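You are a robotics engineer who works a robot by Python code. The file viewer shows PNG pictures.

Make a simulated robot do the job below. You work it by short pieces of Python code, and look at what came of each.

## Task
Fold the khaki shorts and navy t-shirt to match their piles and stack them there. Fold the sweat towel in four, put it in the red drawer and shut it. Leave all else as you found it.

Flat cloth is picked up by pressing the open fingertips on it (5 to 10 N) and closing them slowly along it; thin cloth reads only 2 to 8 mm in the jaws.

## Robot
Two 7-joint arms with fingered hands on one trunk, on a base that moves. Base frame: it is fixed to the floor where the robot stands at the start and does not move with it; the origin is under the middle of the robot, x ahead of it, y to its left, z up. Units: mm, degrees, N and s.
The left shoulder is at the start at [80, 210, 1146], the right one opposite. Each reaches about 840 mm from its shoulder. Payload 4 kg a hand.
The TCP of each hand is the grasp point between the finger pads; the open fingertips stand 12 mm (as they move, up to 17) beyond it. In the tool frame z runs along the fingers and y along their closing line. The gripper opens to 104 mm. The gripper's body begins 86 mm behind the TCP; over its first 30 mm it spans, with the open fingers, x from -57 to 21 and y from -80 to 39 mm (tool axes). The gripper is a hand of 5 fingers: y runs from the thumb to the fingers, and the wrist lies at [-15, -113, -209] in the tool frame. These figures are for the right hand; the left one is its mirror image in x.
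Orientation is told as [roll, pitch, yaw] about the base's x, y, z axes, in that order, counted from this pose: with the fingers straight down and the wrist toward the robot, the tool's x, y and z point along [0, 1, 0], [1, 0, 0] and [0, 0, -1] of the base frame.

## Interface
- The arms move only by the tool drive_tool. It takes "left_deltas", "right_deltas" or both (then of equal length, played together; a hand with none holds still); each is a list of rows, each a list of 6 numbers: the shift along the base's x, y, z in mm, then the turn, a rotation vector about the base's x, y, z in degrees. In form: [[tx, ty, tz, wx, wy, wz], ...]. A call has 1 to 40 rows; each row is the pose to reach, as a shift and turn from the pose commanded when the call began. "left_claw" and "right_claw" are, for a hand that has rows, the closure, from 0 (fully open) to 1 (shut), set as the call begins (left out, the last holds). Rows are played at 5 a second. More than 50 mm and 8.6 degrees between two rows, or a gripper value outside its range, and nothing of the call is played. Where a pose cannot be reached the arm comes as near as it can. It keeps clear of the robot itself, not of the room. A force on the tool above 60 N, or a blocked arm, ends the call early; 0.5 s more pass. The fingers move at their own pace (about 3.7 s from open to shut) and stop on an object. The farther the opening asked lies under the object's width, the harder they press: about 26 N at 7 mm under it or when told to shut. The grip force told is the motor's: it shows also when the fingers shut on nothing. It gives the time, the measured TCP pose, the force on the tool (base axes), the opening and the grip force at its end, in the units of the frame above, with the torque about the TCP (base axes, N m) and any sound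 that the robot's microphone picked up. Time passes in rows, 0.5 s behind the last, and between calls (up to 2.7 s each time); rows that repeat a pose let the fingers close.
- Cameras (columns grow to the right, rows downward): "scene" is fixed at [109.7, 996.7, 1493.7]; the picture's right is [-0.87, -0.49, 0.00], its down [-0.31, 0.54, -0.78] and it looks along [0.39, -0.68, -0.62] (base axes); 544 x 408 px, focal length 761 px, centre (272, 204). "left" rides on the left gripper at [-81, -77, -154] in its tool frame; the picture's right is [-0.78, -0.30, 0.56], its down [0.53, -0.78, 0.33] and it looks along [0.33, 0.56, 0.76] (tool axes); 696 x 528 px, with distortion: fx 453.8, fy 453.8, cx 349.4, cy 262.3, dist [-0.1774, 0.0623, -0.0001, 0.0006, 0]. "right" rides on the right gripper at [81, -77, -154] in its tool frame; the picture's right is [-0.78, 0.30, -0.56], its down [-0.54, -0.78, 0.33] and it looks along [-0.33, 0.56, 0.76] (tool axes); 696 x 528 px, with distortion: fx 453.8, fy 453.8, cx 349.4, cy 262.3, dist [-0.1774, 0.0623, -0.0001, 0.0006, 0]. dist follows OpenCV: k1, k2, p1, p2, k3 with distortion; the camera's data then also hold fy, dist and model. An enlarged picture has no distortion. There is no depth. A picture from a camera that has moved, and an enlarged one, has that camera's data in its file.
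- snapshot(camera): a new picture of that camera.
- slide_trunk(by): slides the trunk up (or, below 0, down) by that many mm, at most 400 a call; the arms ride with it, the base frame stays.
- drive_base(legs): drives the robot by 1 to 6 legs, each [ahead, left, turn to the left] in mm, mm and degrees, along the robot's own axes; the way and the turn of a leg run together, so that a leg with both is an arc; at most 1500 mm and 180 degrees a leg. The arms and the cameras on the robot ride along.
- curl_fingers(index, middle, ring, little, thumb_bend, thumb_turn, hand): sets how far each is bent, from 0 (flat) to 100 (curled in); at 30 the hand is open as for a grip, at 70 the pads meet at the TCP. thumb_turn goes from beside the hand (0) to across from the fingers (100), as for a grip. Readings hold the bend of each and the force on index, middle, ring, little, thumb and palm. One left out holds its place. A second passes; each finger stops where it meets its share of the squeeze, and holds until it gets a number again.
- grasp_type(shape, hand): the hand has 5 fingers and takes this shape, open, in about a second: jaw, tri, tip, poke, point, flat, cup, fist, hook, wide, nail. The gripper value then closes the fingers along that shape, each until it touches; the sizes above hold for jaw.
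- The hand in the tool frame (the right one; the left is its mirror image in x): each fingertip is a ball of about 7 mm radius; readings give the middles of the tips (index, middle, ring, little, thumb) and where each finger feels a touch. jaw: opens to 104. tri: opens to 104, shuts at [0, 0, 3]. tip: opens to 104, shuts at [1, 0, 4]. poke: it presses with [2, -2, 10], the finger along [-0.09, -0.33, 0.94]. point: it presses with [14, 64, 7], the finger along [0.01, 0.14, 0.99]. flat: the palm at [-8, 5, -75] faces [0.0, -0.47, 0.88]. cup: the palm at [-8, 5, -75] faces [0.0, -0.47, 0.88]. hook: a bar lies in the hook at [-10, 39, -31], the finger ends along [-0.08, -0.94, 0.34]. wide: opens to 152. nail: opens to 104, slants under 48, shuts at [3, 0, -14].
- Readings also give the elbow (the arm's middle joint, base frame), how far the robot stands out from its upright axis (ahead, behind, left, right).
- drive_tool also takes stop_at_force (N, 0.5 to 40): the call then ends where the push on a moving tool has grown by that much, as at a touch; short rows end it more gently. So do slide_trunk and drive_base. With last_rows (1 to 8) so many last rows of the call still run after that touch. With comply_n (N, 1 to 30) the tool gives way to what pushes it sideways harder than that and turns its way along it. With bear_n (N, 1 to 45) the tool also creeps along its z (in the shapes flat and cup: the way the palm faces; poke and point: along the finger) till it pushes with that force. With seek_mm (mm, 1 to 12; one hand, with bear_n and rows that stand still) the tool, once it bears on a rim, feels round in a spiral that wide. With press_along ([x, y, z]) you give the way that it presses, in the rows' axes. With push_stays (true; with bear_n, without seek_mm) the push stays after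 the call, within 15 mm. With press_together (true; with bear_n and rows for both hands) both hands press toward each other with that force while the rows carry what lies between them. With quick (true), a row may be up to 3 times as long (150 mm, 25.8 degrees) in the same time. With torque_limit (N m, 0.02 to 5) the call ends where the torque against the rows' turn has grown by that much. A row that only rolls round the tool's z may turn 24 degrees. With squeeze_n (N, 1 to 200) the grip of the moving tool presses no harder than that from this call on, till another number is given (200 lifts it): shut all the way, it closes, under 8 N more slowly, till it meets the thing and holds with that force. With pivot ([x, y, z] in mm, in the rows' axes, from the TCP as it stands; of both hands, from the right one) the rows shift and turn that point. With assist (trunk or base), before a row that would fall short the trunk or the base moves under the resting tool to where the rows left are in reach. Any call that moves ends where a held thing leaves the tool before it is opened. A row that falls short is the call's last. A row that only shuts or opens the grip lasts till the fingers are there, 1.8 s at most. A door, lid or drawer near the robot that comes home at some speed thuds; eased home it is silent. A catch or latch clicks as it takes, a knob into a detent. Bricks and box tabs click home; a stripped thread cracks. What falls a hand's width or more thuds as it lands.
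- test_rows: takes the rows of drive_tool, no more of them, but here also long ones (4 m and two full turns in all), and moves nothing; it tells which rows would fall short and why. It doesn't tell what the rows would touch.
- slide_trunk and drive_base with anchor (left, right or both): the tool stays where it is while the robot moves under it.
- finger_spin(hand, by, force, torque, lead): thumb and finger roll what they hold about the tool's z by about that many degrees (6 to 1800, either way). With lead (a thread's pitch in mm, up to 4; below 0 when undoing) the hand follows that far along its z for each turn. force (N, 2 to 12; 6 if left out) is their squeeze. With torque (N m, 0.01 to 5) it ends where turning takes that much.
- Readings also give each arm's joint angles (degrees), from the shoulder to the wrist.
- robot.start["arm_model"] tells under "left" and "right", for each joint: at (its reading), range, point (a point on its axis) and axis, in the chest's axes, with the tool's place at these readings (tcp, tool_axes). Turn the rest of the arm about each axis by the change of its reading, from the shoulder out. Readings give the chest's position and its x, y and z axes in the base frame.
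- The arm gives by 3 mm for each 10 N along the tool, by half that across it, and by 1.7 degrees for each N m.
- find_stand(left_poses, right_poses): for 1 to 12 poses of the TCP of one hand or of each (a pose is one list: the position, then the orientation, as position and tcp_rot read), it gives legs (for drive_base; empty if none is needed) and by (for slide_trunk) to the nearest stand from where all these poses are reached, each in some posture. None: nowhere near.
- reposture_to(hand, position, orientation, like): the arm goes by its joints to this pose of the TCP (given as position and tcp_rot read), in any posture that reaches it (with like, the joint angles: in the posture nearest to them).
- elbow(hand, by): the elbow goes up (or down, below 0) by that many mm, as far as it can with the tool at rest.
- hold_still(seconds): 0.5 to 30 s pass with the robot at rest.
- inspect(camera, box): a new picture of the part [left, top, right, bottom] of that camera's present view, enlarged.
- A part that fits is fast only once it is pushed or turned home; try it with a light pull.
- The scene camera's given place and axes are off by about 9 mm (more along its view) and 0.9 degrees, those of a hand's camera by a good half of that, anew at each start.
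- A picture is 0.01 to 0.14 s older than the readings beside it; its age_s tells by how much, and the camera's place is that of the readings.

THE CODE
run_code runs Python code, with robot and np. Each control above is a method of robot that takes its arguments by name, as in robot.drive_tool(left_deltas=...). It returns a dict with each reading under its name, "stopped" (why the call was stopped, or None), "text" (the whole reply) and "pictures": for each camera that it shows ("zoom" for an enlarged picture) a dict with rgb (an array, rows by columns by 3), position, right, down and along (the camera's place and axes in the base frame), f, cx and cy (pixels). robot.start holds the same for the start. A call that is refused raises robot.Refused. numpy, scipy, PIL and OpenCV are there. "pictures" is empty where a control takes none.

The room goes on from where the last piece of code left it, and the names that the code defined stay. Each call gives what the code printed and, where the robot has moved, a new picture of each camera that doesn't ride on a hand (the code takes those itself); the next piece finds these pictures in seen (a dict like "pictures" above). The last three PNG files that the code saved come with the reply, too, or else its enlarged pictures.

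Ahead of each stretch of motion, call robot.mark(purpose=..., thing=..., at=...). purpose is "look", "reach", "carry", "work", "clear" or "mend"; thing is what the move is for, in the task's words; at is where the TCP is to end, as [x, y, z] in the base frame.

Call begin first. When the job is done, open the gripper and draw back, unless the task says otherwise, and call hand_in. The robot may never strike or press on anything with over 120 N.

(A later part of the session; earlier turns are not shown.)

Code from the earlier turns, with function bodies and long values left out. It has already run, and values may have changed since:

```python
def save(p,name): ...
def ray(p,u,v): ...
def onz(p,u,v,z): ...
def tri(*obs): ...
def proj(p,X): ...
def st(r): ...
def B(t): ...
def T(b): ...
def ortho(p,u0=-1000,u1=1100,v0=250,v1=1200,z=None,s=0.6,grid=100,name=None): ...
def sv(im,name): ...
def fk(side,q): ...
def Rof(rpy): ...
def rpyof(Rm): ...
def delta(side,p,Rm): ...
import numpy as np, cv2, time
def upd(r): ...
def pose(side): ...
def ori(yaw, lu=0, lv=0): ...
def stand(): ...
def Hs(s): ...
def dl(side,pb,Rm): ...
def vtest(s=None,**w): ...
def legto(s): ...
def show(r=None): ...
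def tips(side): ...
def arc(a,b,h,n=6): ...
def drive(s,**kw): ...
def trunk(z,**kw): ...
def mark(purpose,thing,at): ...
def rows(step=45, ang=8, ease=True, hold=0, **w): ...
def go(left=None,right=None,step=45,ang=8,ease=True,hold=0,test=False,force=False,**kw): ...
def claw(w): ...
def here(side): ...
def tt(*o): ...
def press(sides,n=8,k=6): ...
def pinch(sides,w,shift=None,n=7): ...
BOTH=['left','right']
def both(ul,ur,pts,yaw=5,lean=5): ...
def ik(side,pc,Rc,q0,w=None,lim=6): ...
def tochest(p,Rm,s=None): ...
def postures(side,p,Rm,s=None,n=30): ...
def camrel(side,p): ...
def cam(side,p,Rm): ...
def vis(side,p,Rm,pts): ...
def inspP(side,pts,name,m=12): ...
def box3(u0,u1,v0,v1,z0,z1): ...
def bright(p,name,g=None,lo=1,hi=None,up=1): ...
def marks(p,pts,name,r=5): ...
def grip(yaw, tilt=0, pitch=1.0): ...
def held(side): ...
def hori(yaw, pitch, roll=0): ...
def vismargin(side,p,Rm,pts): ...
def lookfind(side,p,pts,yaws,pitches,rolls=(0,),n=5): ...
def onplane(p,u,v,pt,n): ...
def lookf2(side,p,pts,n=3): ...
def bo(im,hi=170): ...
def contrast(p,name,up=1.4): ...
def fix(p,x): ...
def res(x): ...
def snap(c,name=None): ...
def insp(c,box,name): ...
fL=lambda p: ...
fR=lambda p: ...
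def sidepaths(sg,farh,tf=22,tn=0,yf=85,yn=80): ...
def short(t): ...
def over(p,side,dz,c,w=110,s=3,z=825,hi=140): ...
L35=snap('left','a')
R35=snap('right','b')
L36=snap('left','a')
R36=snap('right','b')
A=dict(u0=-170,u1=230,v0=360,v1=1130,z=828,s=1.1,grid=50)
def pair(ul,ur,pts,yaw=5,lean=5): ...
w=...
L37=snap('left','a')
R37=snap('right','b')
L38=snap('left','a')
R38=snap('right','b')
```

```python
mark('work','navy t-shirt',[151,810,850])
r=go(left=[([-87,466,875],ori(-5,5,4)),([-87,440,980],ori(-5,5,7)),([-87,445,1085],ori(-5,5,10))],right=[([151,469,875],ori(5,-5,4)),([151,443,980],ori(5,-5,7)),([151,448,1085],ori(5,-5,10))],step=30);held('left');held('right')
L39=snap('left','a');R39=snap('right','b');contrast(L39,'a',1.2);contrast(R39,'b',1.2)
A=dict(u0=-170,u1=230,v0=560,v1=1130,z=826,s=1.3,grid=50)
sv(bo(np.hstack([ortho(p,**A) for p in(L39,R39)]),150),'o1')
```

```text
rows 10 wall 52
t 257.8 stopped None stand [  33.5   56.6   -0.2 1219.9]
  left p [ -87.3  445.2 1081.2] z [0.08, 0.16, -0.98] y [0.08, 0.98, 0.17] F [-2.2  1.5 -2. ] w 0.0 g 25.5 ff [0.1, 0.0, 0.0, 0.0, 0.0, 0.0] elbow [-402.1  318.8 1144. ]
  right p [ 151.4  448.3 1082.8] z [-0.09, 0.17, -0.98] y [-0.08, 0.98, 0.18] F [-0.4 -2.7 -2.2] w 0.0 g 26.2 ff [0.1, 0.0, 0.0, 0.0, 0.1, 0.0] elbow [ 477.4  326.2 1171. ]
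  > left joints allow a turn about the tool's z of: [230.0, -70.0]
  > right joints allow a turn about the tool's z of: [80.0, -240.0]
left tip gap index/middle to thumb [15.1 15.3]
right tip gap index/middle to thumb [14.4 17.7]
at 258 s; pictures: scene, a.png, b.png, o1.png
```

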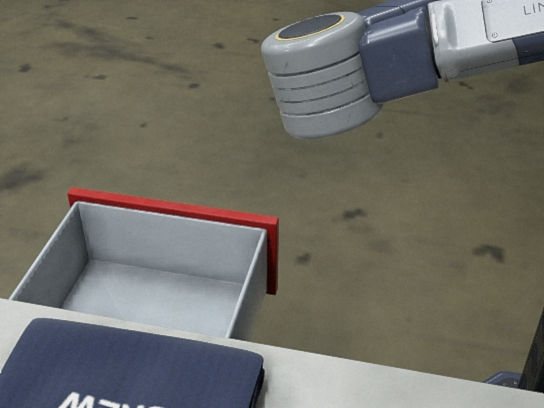

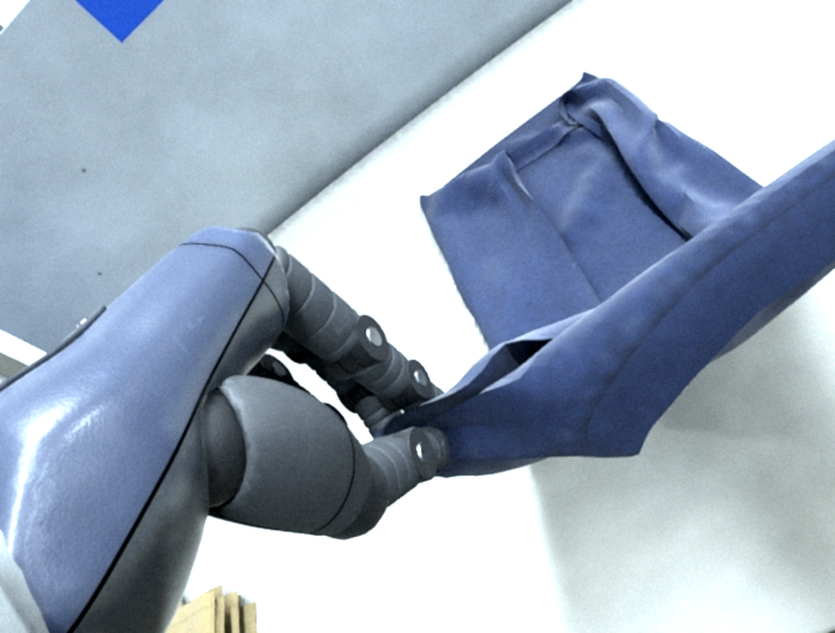

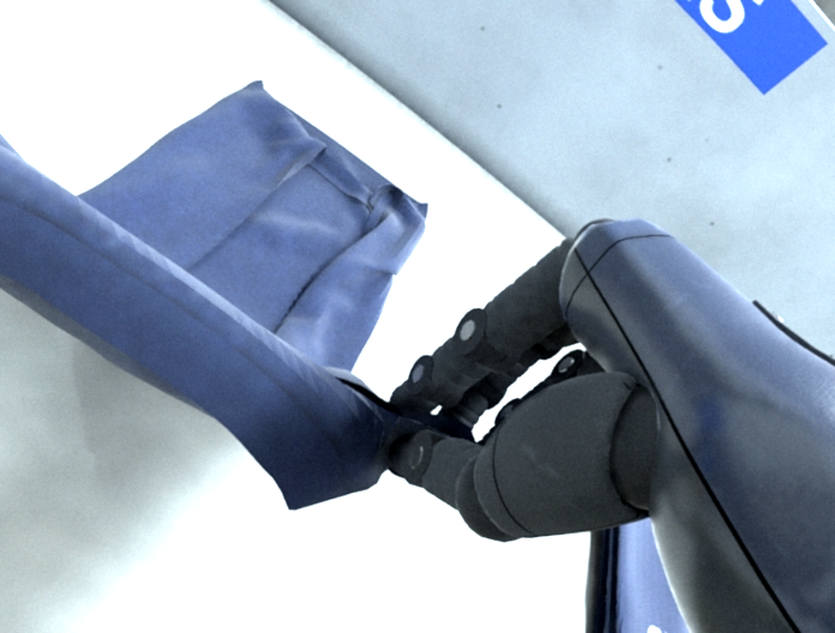

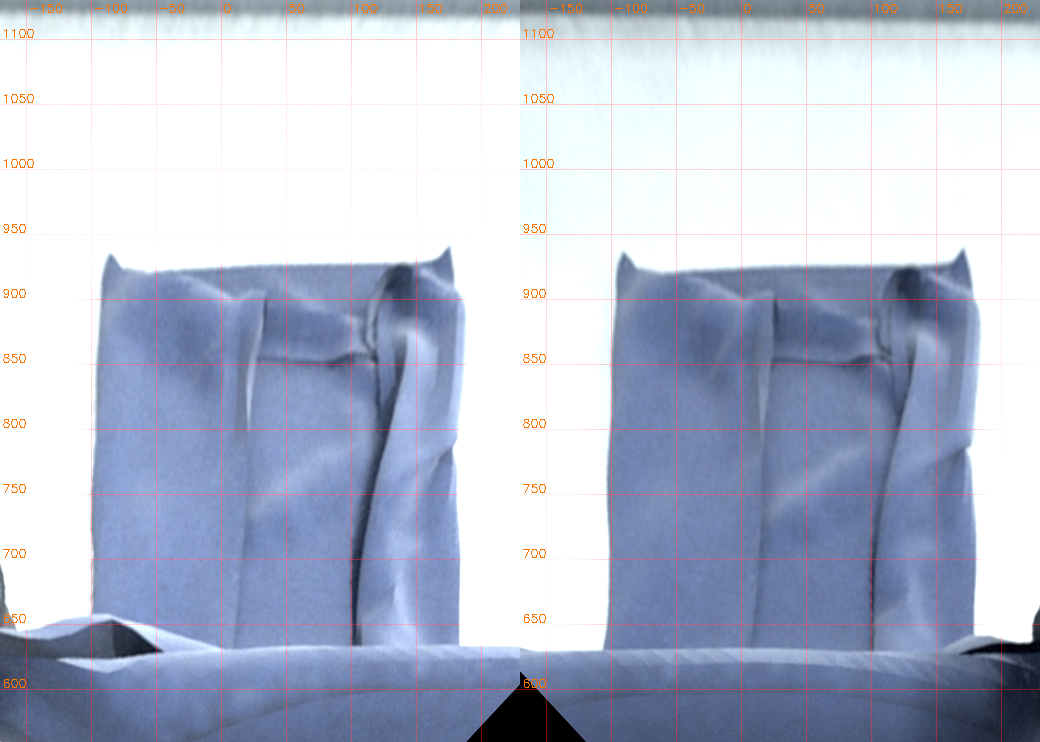

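```python
def pair2(ul,ur,pts,yaw=5,lean=5,dv=3):
    return dict(left=[([ul,v,z],ori(-yaw,lean,p)) for v,z,p in pts],right=[([ur,v+dv,z],ori(yaw,-lean,p)) for v,z,p in pts])
pts=[(600,1088,18),(735,970,30),(858,858,42)]
t=vtest(**pair2(-80,158,pts+[(885,856,44),(885,900,44)]));print(t)
if t.startswith('every'):
    r=go(**pair2(-80,158,pts),step=28);held('left');held('right')
    L40=snap('left','a');R40=snap('right','b');contrast(L40,'a',1.2);contrast(R40,'b',1.2)
```

```text
right hand would fall short: row 4 (row 4: joint 7 at its end (1 is at the shoulder); short by 6.0 mm and 0.0 degrees; another posture of the arm reaches the last pose; with assist the robot looks for a place from which the rows are in reach)
at 258 s; pictures: scene
```

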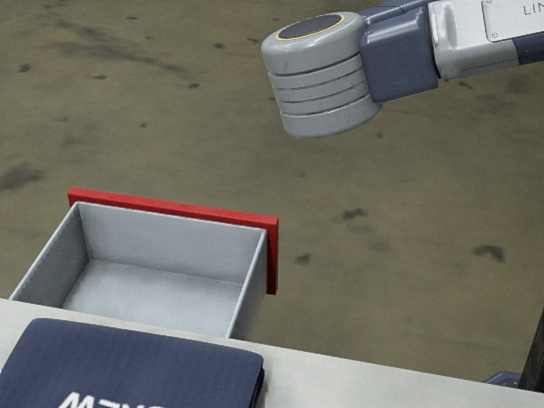

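```python
s=stand();drive((s[0]+7,s[1]+148,s[2],s[3]))
pts=[(735,965,18),(858,856,22)]
print(vtest(**pair2(-80,158,pts+[(895,854,22),(895,900,22)])))
r=go(**pair2(-80,158,pts),step=28);held('left');held('right')
L40=snap('left','a');R40=snap('right','b');contrast(L40,'a',1.2);contrast(R40,'b',1.2)
```

```text
t 260.3 stopped None stand [  46.1  204.2   -0.4 1219.7]
  left p [ -80.9  592.  1080.2] z [0.08, 0.16, -0.98] y [0.08, 0.98, 0.17] F [-1.   0.2  0. ] w 0.0 g 25.8 ff [0.0, 0.1, 0.1, 0.1, 0.0, 0.0] elbow [-395.8  462.5 1144. ]
  right p [ 157.9  595.  1081.9] z [-0.09, 0.17, -0.98] y [-0.08, 0.98, 0.18] F [ 1.  -0.7  0.1] w 0.0 g 25.9 ff [0.1, 0.1, 0.1, 0.0, 0.0, 0.0] elbow [ 484.2  471.8 1171. ]
every row is in reach
rows 14 wall 87
t 263.9 stopped None stand [  46.1  204.3   -0.4 1219.1]
  left p [-79.9 856.4 856.9] z [0.08, 0.37, -0.92] y [0.07, 0.92, 0.38] F [-1.1 -1.2  2.8] w 0.0 g 26.5 ff [0.0, 0.0, 0.0, 0.0, 0.0, 0.0] elbow [-331.9  462.4 1042. ]
  right p [157.9 859.6 856.8] z [-0.09, 0.37, -0.92] y [-0.07, 0.92, 0.38] F [ 1.1 -1.7  0.3] w 0.0 g 25.8 ff [0.0, 0.0, 0.0, 0.1, 0.1, 0.0] elbow [ 420.5  479.2 1063. ]
  > left joints allow a turn about the tool's z of: [130.0, -140.0]
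  > right joints allow a turn about the tool's z of: [140.0, -130.0]
left tip gap index/middle to thumb [15.1 16.2]
right tip gap index/middle to thumb [16.2 17.7]
at 265 s; pictures: scene, a.png, b.png
```

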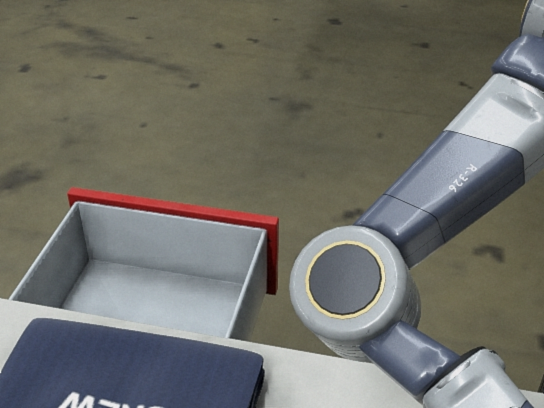

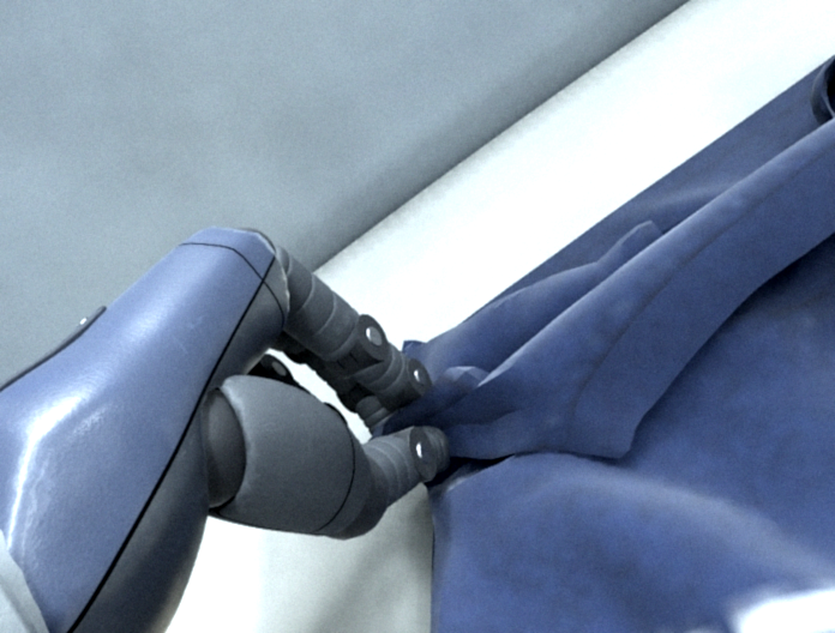

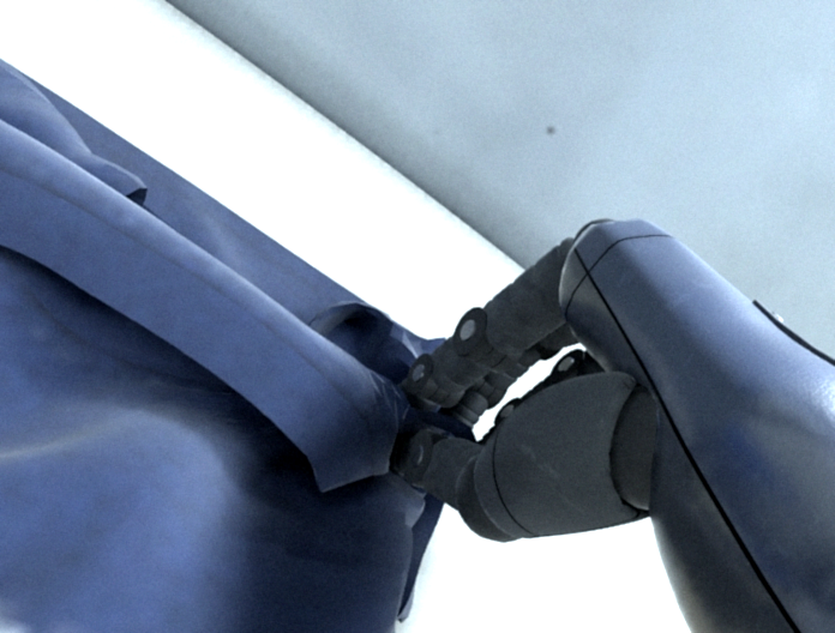

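```python
A=dict(u0=-150,u1=230,v0=700,v1=1000,z=826,s=1.8,grid=25)
sv(bo(np.hstack([ortho(p,**A) for p in(L40,R40)]),130),'o1')
k=1/1.2
print('hem',T(onz(L40,600*k,217*k,823)),T(onz(R40,200*k,193*k,823)));print(tips('left'),tips('right'))
```

```text
hem [ 24.7 947.5 823. ] [ 35.9 944.5 823. ]
[[ -71.7  863.1  855.3]
 [ -89.8  865.2  856.5]
 [-107.2  858.9  855.4]
 [-123.7  857.4  866.2]
 [ -78.8  849.1  851. ]] [[148.6 865.7 854.6]
 [168.1 868.4 855.8]
 [186.  863.  855.7]
 [200.5 861.1 866.4]
 [157.7 850.7 850.2]]
at 265 s; pictures: o1.png
```

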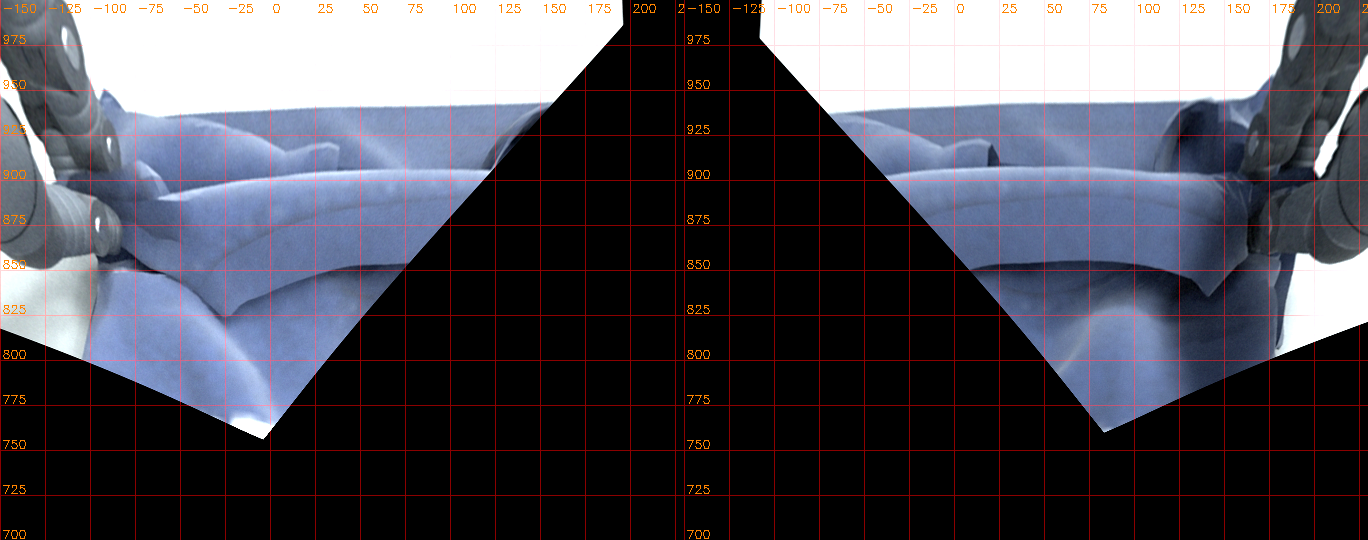

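```python
show()
r=go(**pair2(-79,159,[(852,895,22),(880,885,22),(893,855,22)]),step=14)
r=go(**pair2(-79,159,[(922,853,22),(930,895,22)]),step=6,ease=False,left_claw=claw(36),right_claw=claw(36))
mark('reach','navy t-shirt',[150,640,850])
r=go(left=[([-100,880,960],ori(-10,5,10)),([-150,700,1020],ori(-25,0,-5))],right=[([180,880,960],ori(10,-5,10)),([230,700,1020],ori(25,0,-5))],left_claw=claw(60),right_claw=claw(60))
L41=snap('left','a');R41=snap('right','b');contrast(L41,'a',1.3);contrast(R41,'b',1.3)
A=dict(u0=-170,u1=250,v0=560,v1=1020,z=838,s=1.6,grid=50)
sv(bo(np.hstack([ortho(p,**A) for p in(L41,R41)]),150),'o1')
```

```text
t 263.9 stopped None stand [  46.1  204.3   -0.4 1219.1]
  left p [-79.9 856.4 856.9] z [0.08, 0.37, -0.92] y [0.07, 0.92, 0.38] F [-1.1 -1.2  2.8] w 0.0 g 26.5 ff [0.0, 0.0, 0.0, 0.0, 0.0, 0.0] elbow [-331.9  462.4 1042. ]
  right p [157.9 859.6 856.8] z [-0.09, 0.37, -0.92] y [-0.07, 0.92, 0.38] F [ 1.1 -1.7  0.3] w 0.0 g 25.8 ff [0.0, 0.0, 0.0, 0.1, 0.1, 0.0] elbow [ 420.5  479.2 1063. ]
rows 9 wall 70
t 270.1 stopped None stand [  46.1  204.3   -0.4 1219.9]
  left p [-78.8 892.7 855.4] z [0.09, 0.37, -0.92] y [0.07, 0.92, 0.38] F [-1.8 -0.5  3.3] w 0.0 g 25.7 ff [0.0, 0.0, 0.1, 0.0, 0.0, 0.2] elbow [-317.2  486.1 1055. ]
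  right p [158.9 895.3 855.4] z [-0.08, 0.38, -0.92] y [-0.07, 0.92, 0.39] F [-0.6 -1.3  0.4] w 0.0 g 26.1 ff [0.0, 0.1, 0.1, 0.0, 0.0, 0.0] elbow [ 402.2  497.5 1070. ]
  > left joints allow a turn about the tool's z of: [100.0, -110.0]
  > right joints allow a turn about the tool's z of: [110.0, -100.0]
rows 13 wall 80
t 273.9 stopped None stand [  46.1  204.3   -0.4 1219.9]
  left p [-78.9 930.1 894. ] z [0.08, 0.38, -0.92] y [0.07, 0.92, 0.38] F [-2.8  0.1  0.2] w 38.0 g 0.0 ff [0.0, 0.0, 0.0, 0.0, 0.0, 0.1] elbow [-307.9  515.7 1090. ]
  right p [158.4 933.2 894.4] z [-0.08, 0.37, -0.92] y [-0.07, 0.92, 0.38] F [ 1.2 -1.5 -0.9] w 36.6 g 0.1 ff [0.0, 0.0, 0.1, 0.1, 0.1, 0.0] elbow [ 391.8  528.  1111. ]
  > left joints allow a turn about the tool's z of: [20.0, -90.0]
  > right joints allow a turn about the tool's z of: [90.0, -20.0]
rows 8 wall 5
t 276.1 stopped None stand [  46.1  204.3   -0.4 1219.7]
  left p [-150.   699.5 1020.4] z [0.0, -0.09, -1.0] y [0.42, 0.9, -0.08] F [-0.1  2.3  0.1] w 58.4 g 0.0 ff [0.1, 0.1, 0.0, 0.0, 0.1, 0.0] elbow [-435.1  417.2 1224. ]
  right p [ 230.2  699.7 1019.6] z [-0.01, -0.09, -1.0] y [-0.42, 0.9, -0.08] F [ 0.5 -1.6  0.3] w 58.2 g 0.1 ff [0.0, 0.0, 0.0, 0.1, 0.0, 0.0] elbow [ 519.   422.1 1252. ]
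  > left joints allow a turn about the tool's z of: [170.0, -170.0]
  > right joints allow a turn about the tool's z of: [10.0, -170.0]
at 276 s; pictures: scene, a.png, b.png, o1.png
```

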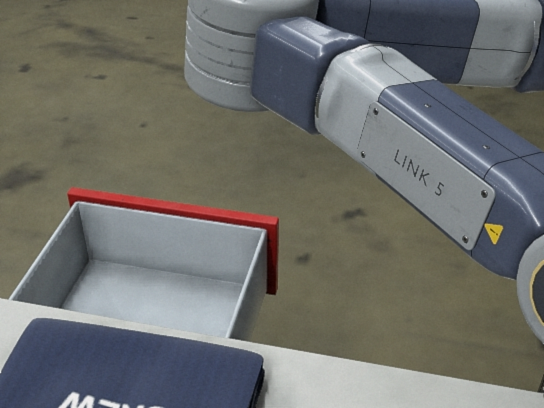

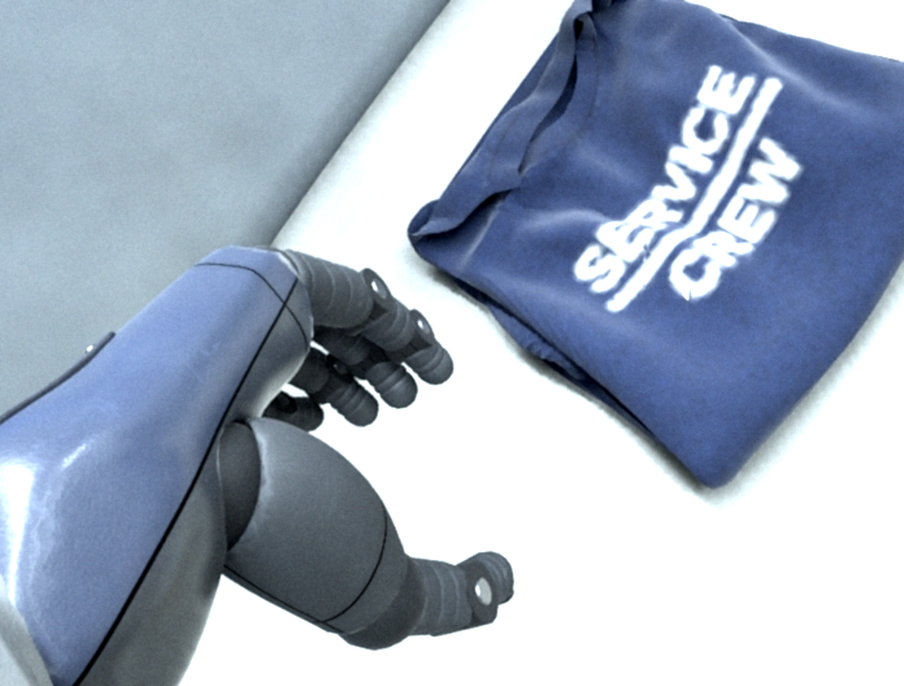

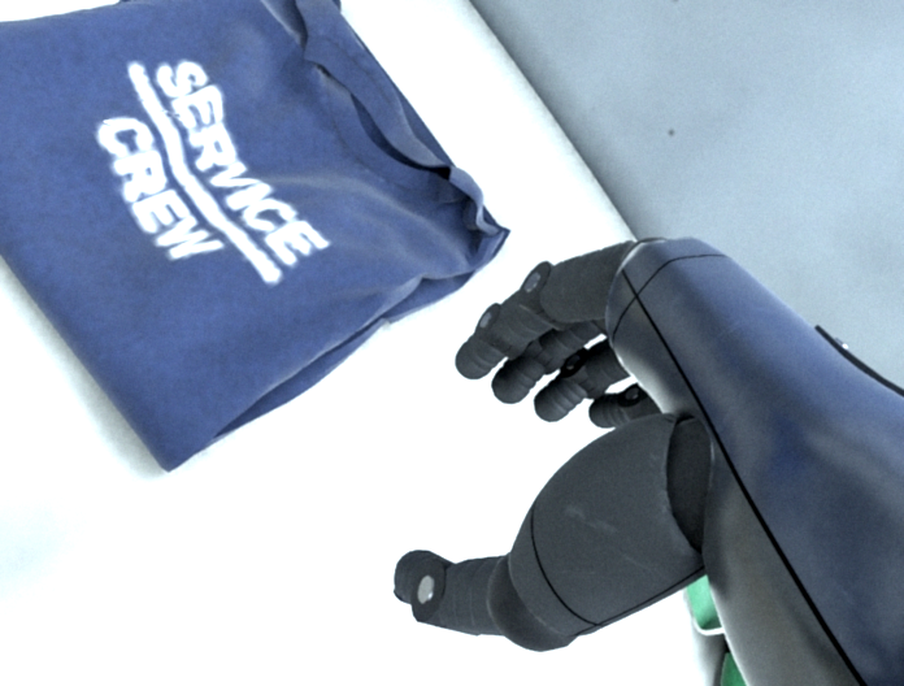

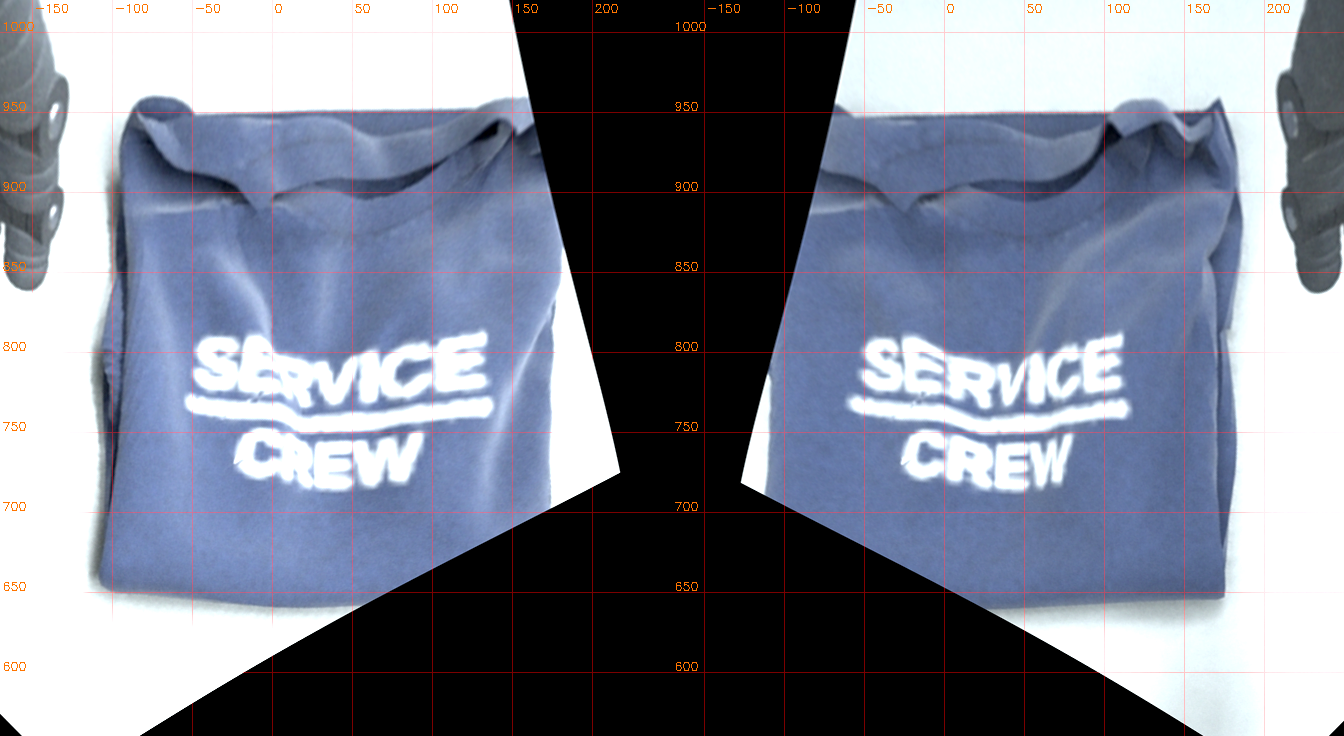

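```python
r=go(left=[([-90,665,910],ori(-8,5,7)),([-76,662,880],ori(-5,5,9))],right=[([165,662,910],ori(8,-5,7)),([148,659,880],ori(5,-5,9))],left_claw=claw(36),right_claw=claw(36),hold=1)
L42=snap('left','a');R42=snap('right','b')
sv(np.hstack([over(L42,'left',(0,0),(-40,680),z=832),over(R42,'right',(0,0),(120,680),z=832)]),'o1');print(tips('left'),tips('right'))
```

```text
rows 6 wall 2
t 278.3 stopped None stand [  46.1  204.3   -0.4 1220.2]
  left p [-76.2 662.1 880.2] z [0.08, 0.15, -0.98] y [0.08, 0.98, 0.16] F [-1.2  2.4  1.4] w 36.1 g 0.1 ff [0.1, 0.0, 0.0, 0.0, 0.0, 0.0] elbow [-398.   408.7 1076. ]
  right p [148.7 659.7 880.2] z [-0.09, 0.15, -0.98] y [-0.09, 0.98, 0.16] F [ 0.4 -0.7 -0.3] w 36.1 g 0.0 ff [0.0, 0.1, 0.0, 0.1, 0.1, 0.0] elbow [ 480.4  439.5 1098. ]
  > left joints allow a turn about the tool's z of: [60.0, -60.0]
  > right joints allow a turn about the tool's z of: [60.0, -350.0]
[[ -67.6  687.5  880.4]
 [ -84.7  688.5  879.3]
 [-100.7  690.6  882.6]
 [-118.1  691.5  893.7]
 [ -77.9  636.8  873.1]] [[139.1 684.2 881.3]
 [156.5 686.4 879.9]
 [174.4 687.  882.7]
 [189.6 689.4 893.6]
 [151.1 634.2 873.6]]
at 278 s; pictures: scene, a.png, b.png, o1.png
```

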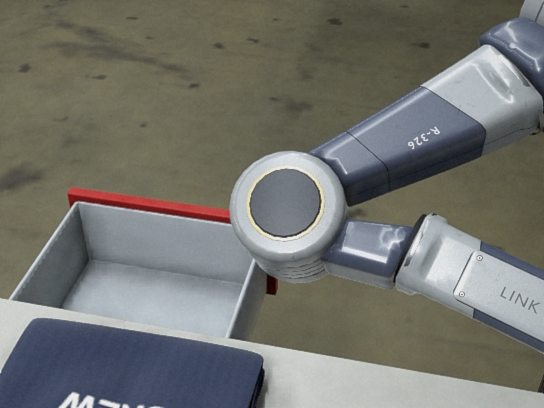

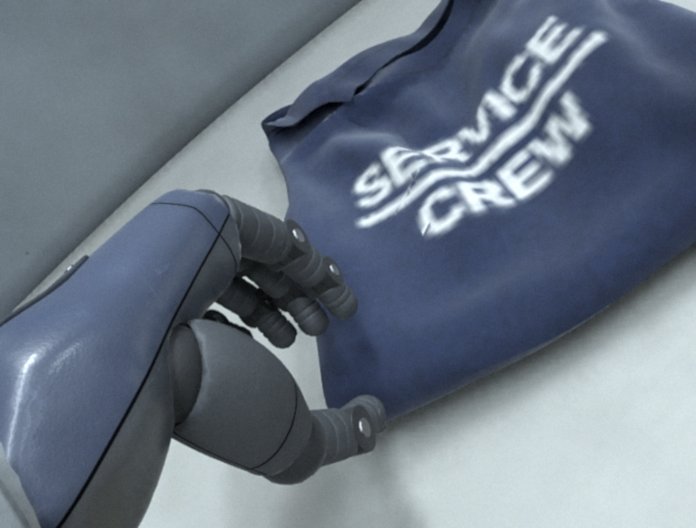

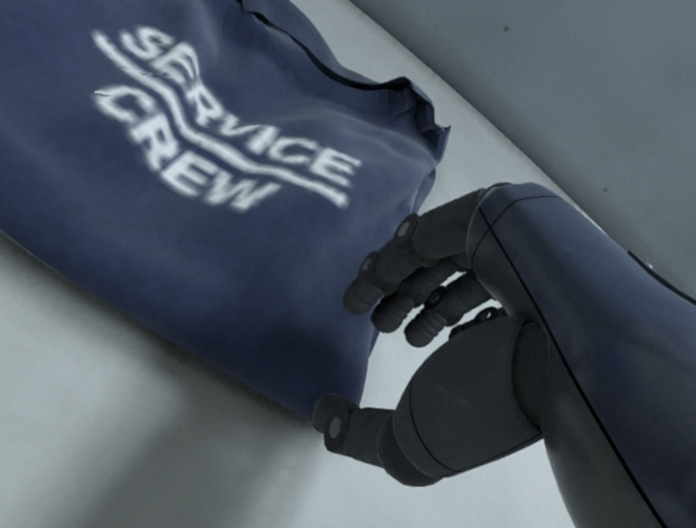

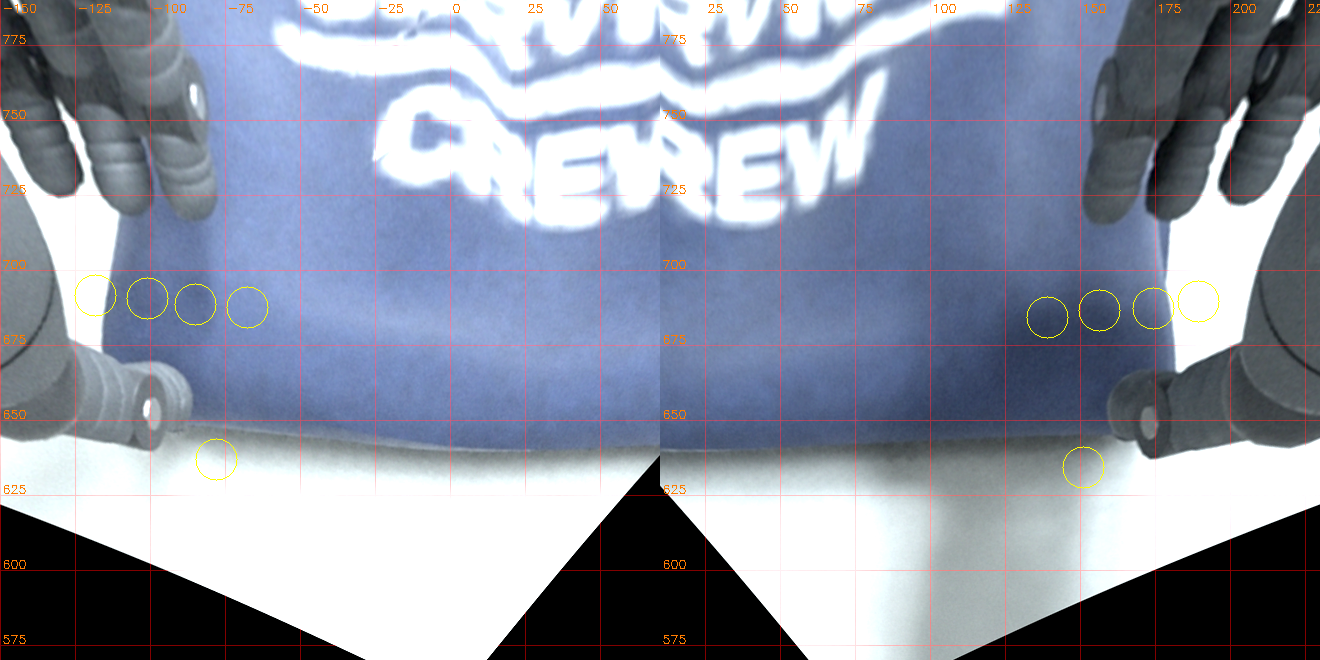

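```python
r=go(left=[([-76,662,842],None)],right=[([148,660,842],None)],step=20)
r=press(BOTH,8,6);print(tips('left')[[0,1,4]],tips('right')[[0,1,4]])
r=pinch(BOTH,36,shift={'left':[0,12,0],'right':[0,12,0]},n=7);held('left');held('right')
Ze=insp('left',[250,230,520,450],'z0');contrast(Ze,'z0',1);Zd=insp('right',[180,230,450,450],'z2');contrast(Zd,'z2',1)
```

```text
rows 2 wall 14
t 279.2 stopped None stand [  46.1  204.3   -0.4 1219.7]
  left p [-75.5 662.  841.8] z [0.08, 0.15, -0.98] y [0.08, 0.98, 0.16] F [-1.8  2.5  1.5] w 36.1 g 0.0 ff [0.0, 0.0, 0.1, 0.0, 0.0, 0.0] elbow [-392.4  399.6 1059. ]
  right p [147.6 660.1 842. ] z [-0.09, 0.15, -0.98] y [-0.09, 0.98, 0.16] F [ 1.1 -0.1  1.1] w 36.3 g 0.1 ff [0.1, 0.0, 0.0, 0.1, 0.0, 0.0] elbow [ 474.8  434.9 1083. ]
  > left joints allow a turn about the tool's z of: [350.0, -80.0]
  > right joints allow a turn about the tool's z of: [110.0, -350.0]
t 280.8 stopped None stand [  46.1  204.3   -0.4 1219.7]
  left p [-75.7 661.4 836.1] z [0.08, 0.16, -0.98] y [0.08, 0.98, 0.17] F [-1.3  2.3  5.8] w 36.8 g 0.1 ff [0.0, 0.0, 0.1, 0.0, 1.3, 0.1] elbow [-391.1  397.1 1056. ]
  right p [147.6 660.1 836.4] z [-0.08, 0.16, -0.98] y [-0.08, 0.98, 0.16] F [ 1.3 -0.7  8.5] w 36.3 g 0.0 ff [0.0, 0.0, 0.0, 0.1, 4.1, 0.0] elbow [ 473.2  433.3 1078. ]
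  > left joints allow a turn about the tool's z of: [340.0, -80.0]
  > right joints allow a turn about the tool's z of: [110.0, -350.0]
[[-67.2 686.8 836.4]
 [-84.2 687.8 835.3]
 [-77.3 636.2 828.9]] [[138.3 684.6 837.6]
 [157.4 686.5 836.5]
 [149.9 634.5 829.7]]
wall 79
t 283.3 stopped None stand [  46.1  204.3   -0.4 1219.6]
  left p [-75.1 673.7 837.3] z [0.08, 0.16, -0.98] y [0.08, 0.98, 0.17] F [-2.2 -0.   6.1] w 6.9 g 26.3 ff [0.0, 0.1, 0.0, 0.1, 0.0, 0.0] elbow [-387.8  404.6 1057. ]
  right p [147.7 671.3 837.8] z [-0.08, 0.16, -0.98] y [-0.08, 0.98, 0.17] F [ 0.5 -2.   7.1] w 1.6 g 25.9 ff [0.0, 0.0, 0.0, 0.1, 0.0, 0.0] elbow [ 470.6  438.3 1080. ]
  > left joints allow a turn about the tool's z of: [350.0, -80.0]
  > right joints allow a turn about the tool's z of: [80.0, -350.0]
left tip gap index/middle to thumb [18.  22.2]
right tip gap index/middle to thumb [19.7 20.3]
at 284 s; pictures: scene, z0.png, z2.png
```

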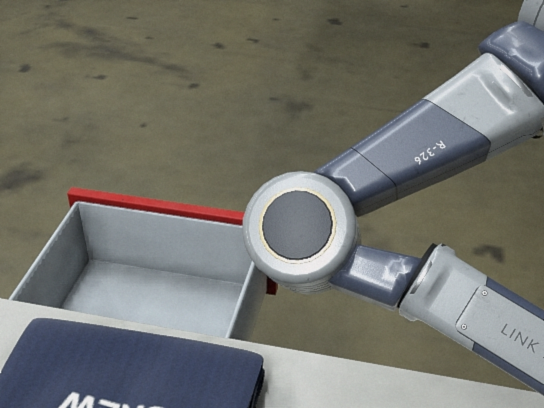

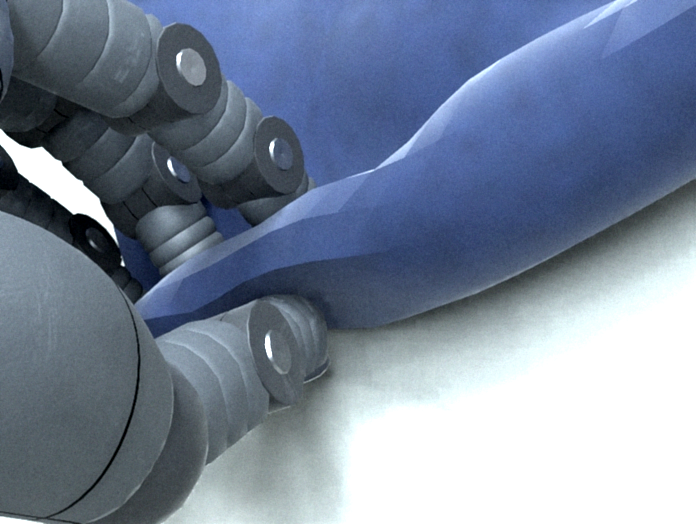

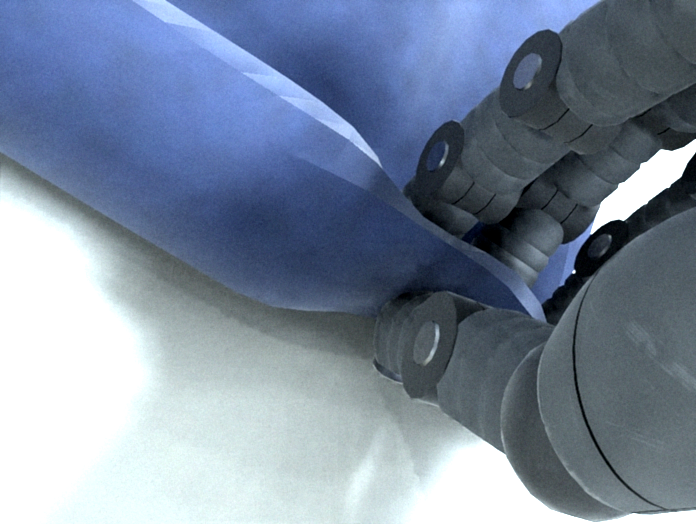

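```python
mark('carry','navy t-shirt',[769,402,872])
r=go(**pair2(-75.5,148,[(680,900,10),(740,1080,12),(770,1238,15)],dv=-2),step=32);held('left');held('right')
L43=snap('left','a');R43=snap('right','b');contrast(L43,'a',1.1);contrast(R43,'b',1.1)
for s in [(657,-60,0,1220),(657,-100,0,1220),(657,-20,0,1220)]:
    print(s,vtest(s,**pair2(545,769,[(730,1230,18),(705,1165,22),(560,1020,38),(430,885,50),(402,875,52),(340,885,52)])))
```

```text
rows 14 wall 101
t 288.1 stopped None stand [  46.1  204.3   -0.4 1220.6]
  left p [ -75.8  770.5 1234. ] z [0.08, 0.25, -0.96] y [0.08, 0.96, 0.26] F [-1.4  0.3 -2.9] w 0.5 g 25.9 ff [0.0, 0.0, 0.0, 0.1, 0.0, 0.0] elbow [-365.2  503.2 1272. ]
  right p [ 147.9  768.8 1234.2] z [-0.09, 0.25, -0.96] y [-0.07, 0.96, 0.26] F [ 0.2 -2.  -1.2] w 0.9 g 26.2 ff [0.0, 0.0, 0.0, 0.1, 0.0, 0.0] elbow [ 444.7  509.3 1279. ]
  > left joints allow a turn about the tool's z of: [130.0, -60.0]
  > right joints allow a turn about the tool's z of: [60.0, -130.0]
left tip gap index/middle to thumb [17.8 18.3]
right tip gap index/middle to thumb [18.  19.3]
(657, -60, 0, 1220) every row is in reach
(657, -100, 0, 1220) left hand would fall short: row 1 (row 1: joint 4 at its end (1 is at the shoulder); short by 8.0 mm and 0.0 degrees; another posture of the arm reaches the last pose; with assist the robot looks for a place from which the rows are in reach) | right hand would fall short: row 1 (row 1: joint 4 at its end (1 is at the shoulder); short by 8.0 mm and 0.0 degrees; another posture of the arm reaches the last pose; with assist the robot looks for a place from which the rows are in reach)
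(657, -20, 0, 1220) every row is in reach
at 290 s; pictures: scene, a.png, b.png
```

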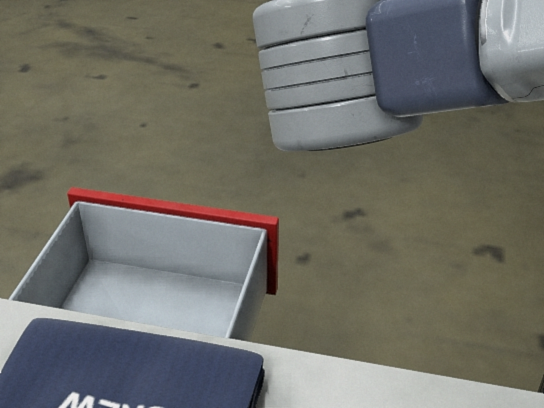

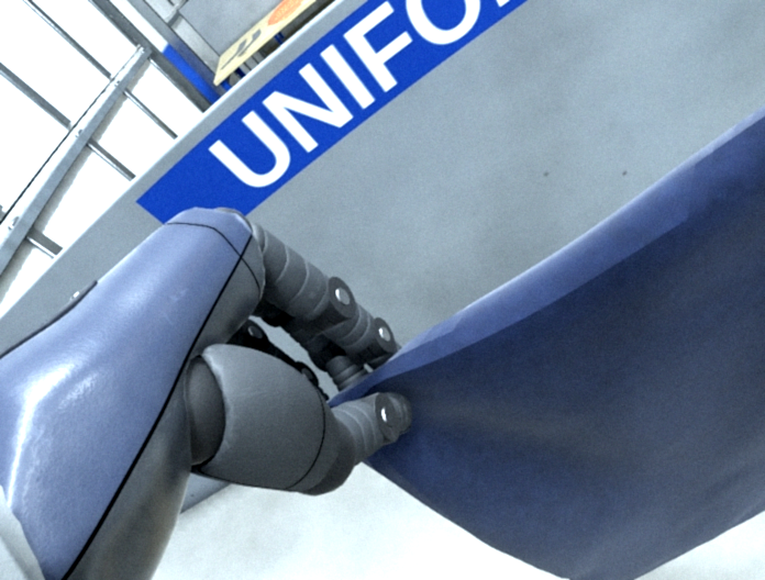

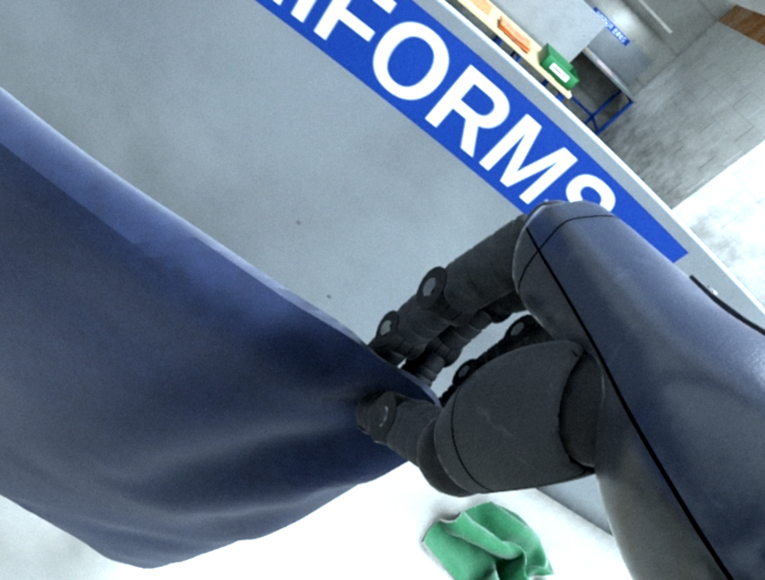

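```python
drive((665,-35,0,1220));held('left');held('right')
L44=snap('left','a');R44=snap('right','b');contrast(L44,'a',1.1);contrast(R44,'b',1.1)
Zs=insp('scene',[0,120,400,408],'z0');contrast(Zs,'z0',1.5)
```

```text
t 295.4 stopped None stand [ 655.7  -32.7    0.4 1219.3]
  left p [ 528.4  532.4 1234.6] z [0.08, 0.25, -0.96] y [0.06, 0.96, 0.26] F [-2.4  0.2  0. ] w 0.5 g 25.7 ff [0.1, 0.0, 0.0, 0.0, 0.1, 0.0] elbow [ 245.3  267.9 1261. ]
  right p [ 752.2  532.3 1233.7] z [-0.09, 0.25, -0.96] y [-0.09, 0.96, 0.26] F [ 0.4 -0.  -0.7] w 0.9 g 26.5 ff [0.0, 0.0, 0.1, 0.0, 0.1, 0.0] elbow [1042.9  288.3 1257. ]
left tip gap index/middle to thumb [17.8 18.3]
right tip gap index/middle to thumb [18.  19.3]
at 296 s; pictures: scene, a.png, b.png, z0.png
```

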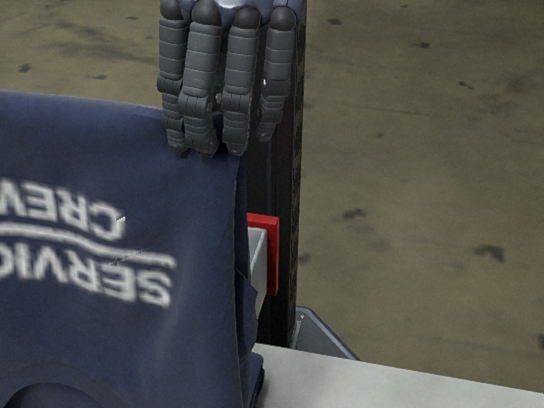

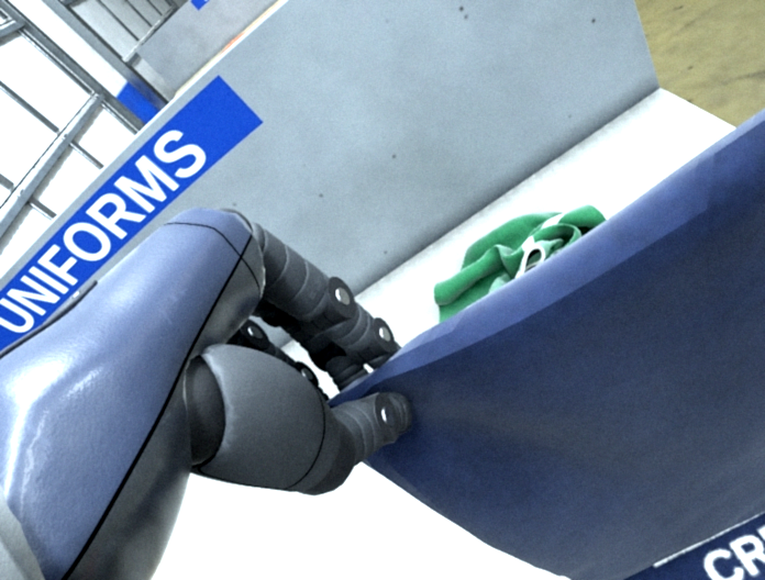

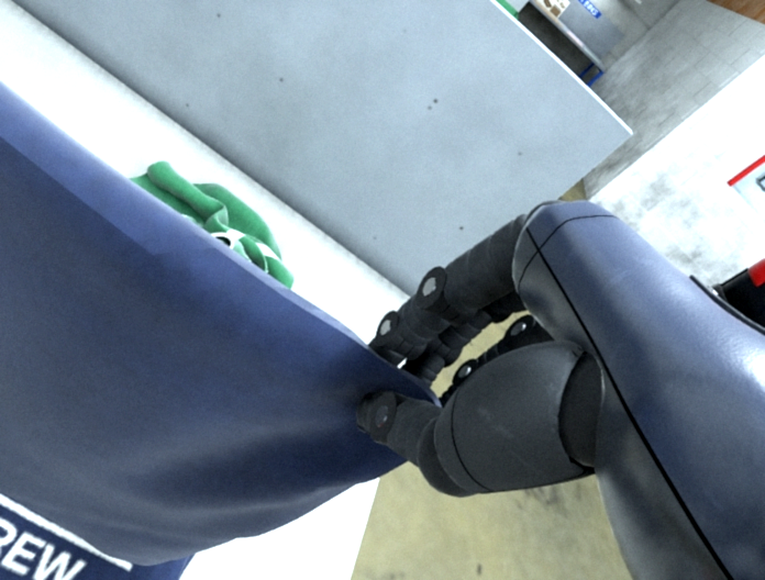

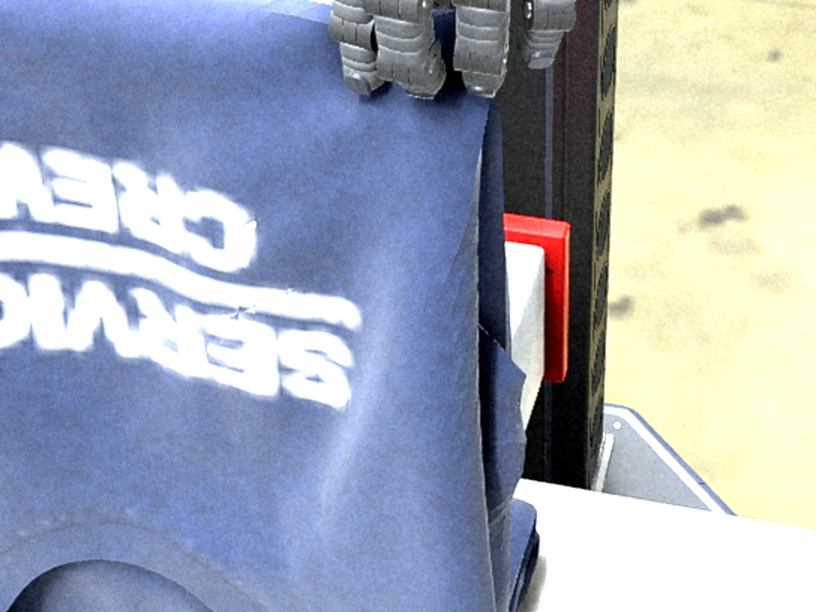

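```python
w1=pair2(545,769,[(735,1228,18)],dv=-1);w2=pair2(545,769,[(712,1162,22),(560,1012,36),(470,925,45),(428,888,48)],dv=-1)
print(vtest(left=w1['left']+w2['left']+pair2(545,769,[(400,875,50),(335,885,50)])['left'],right=w1['right']+w2['right']+pair2(545,769,[(400,875,50),(335,885,50)])['right']))
r=go(**w1,step=30,ang=5,hold=1)
r=go(**w2,step=26);held('left');held('right')
L45=snap('left','a');R45=snap('right','b');contrast(L45,'a',1.1);contrast(R45,'b',1.1)
Zs=insp('scene',[0,250,330,408],'z0');contrast(Zs,'z0',1.8)
```

```text
every row is in reach
rows 9 wall 47
t 298.4 stopped None stand [ 655.8  -32.7    0.4 1219.7]
  left p [ 544.7  734.8 1228.2] z [0.08, 0.31, -0.95] y [0.07, 0.95, 0.32] F [-1.4  1.5 -0.8] w 0.2 g 25.9 ff [0.0, 0.0, 0.0, 0.0, 0.1, 0.0] elbow [ 356.8  329.4 1265. ]
  right p [ 768.9  734.2 1228.5] z [-0.09, 0.31, -0.95] y [-0.07, 0.95, 0.31] F [ 0.1 -1.2 -1.2] w 0.9 g 26.0 ff [0.0, 0.1, 0.0, 0.0, 0.0, 0.0] elbow [ 955.5  333.5 1257. ]
  > left joints allow a turn about the tool's z of: [40.0, -50.0]
  > right joints allow a turn about the tool's z of: [60.0, -50.0]
rows 19 wall 111
t 302.9 stopped None stand [ 655.8  -32.7    0.4 1219.4]
  left p [545.4 427.5 888.2] z [0.08, 0.74, -0.67] y [0.05, 0.66, 0.75] F [-2.7  1.4  1.3] w 0.2 g 25.7 ff [0.0, 0.1, 0.1, 0.0, 0.0, 0.0] elbow [240.3  71.4 999. ]
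  right p [768.8 426.9 887.7] z [-0.08, 0.74, -0.67] y [-0.05, 0.66, 0.75] F [ 1.7 -0.3  1.1] w 0.7 g 25.9 ff [0.1, 0.1, 0.1, 0.0, 0.0, 0.1] elbow [1063.7   50.2  995. ]
  > left joints allow a turn about the tool's z of: [110.0, -190.0]
  > right joints allow a turn about the tool's z of: [180.0, -110.0]
left tip gap index/middle to thumb [18.1 17.6]
right tip gap index/middle to thumb [17.3 18.7]
at 305 s; pictures: scene, a.png, b.png, z0.png
```

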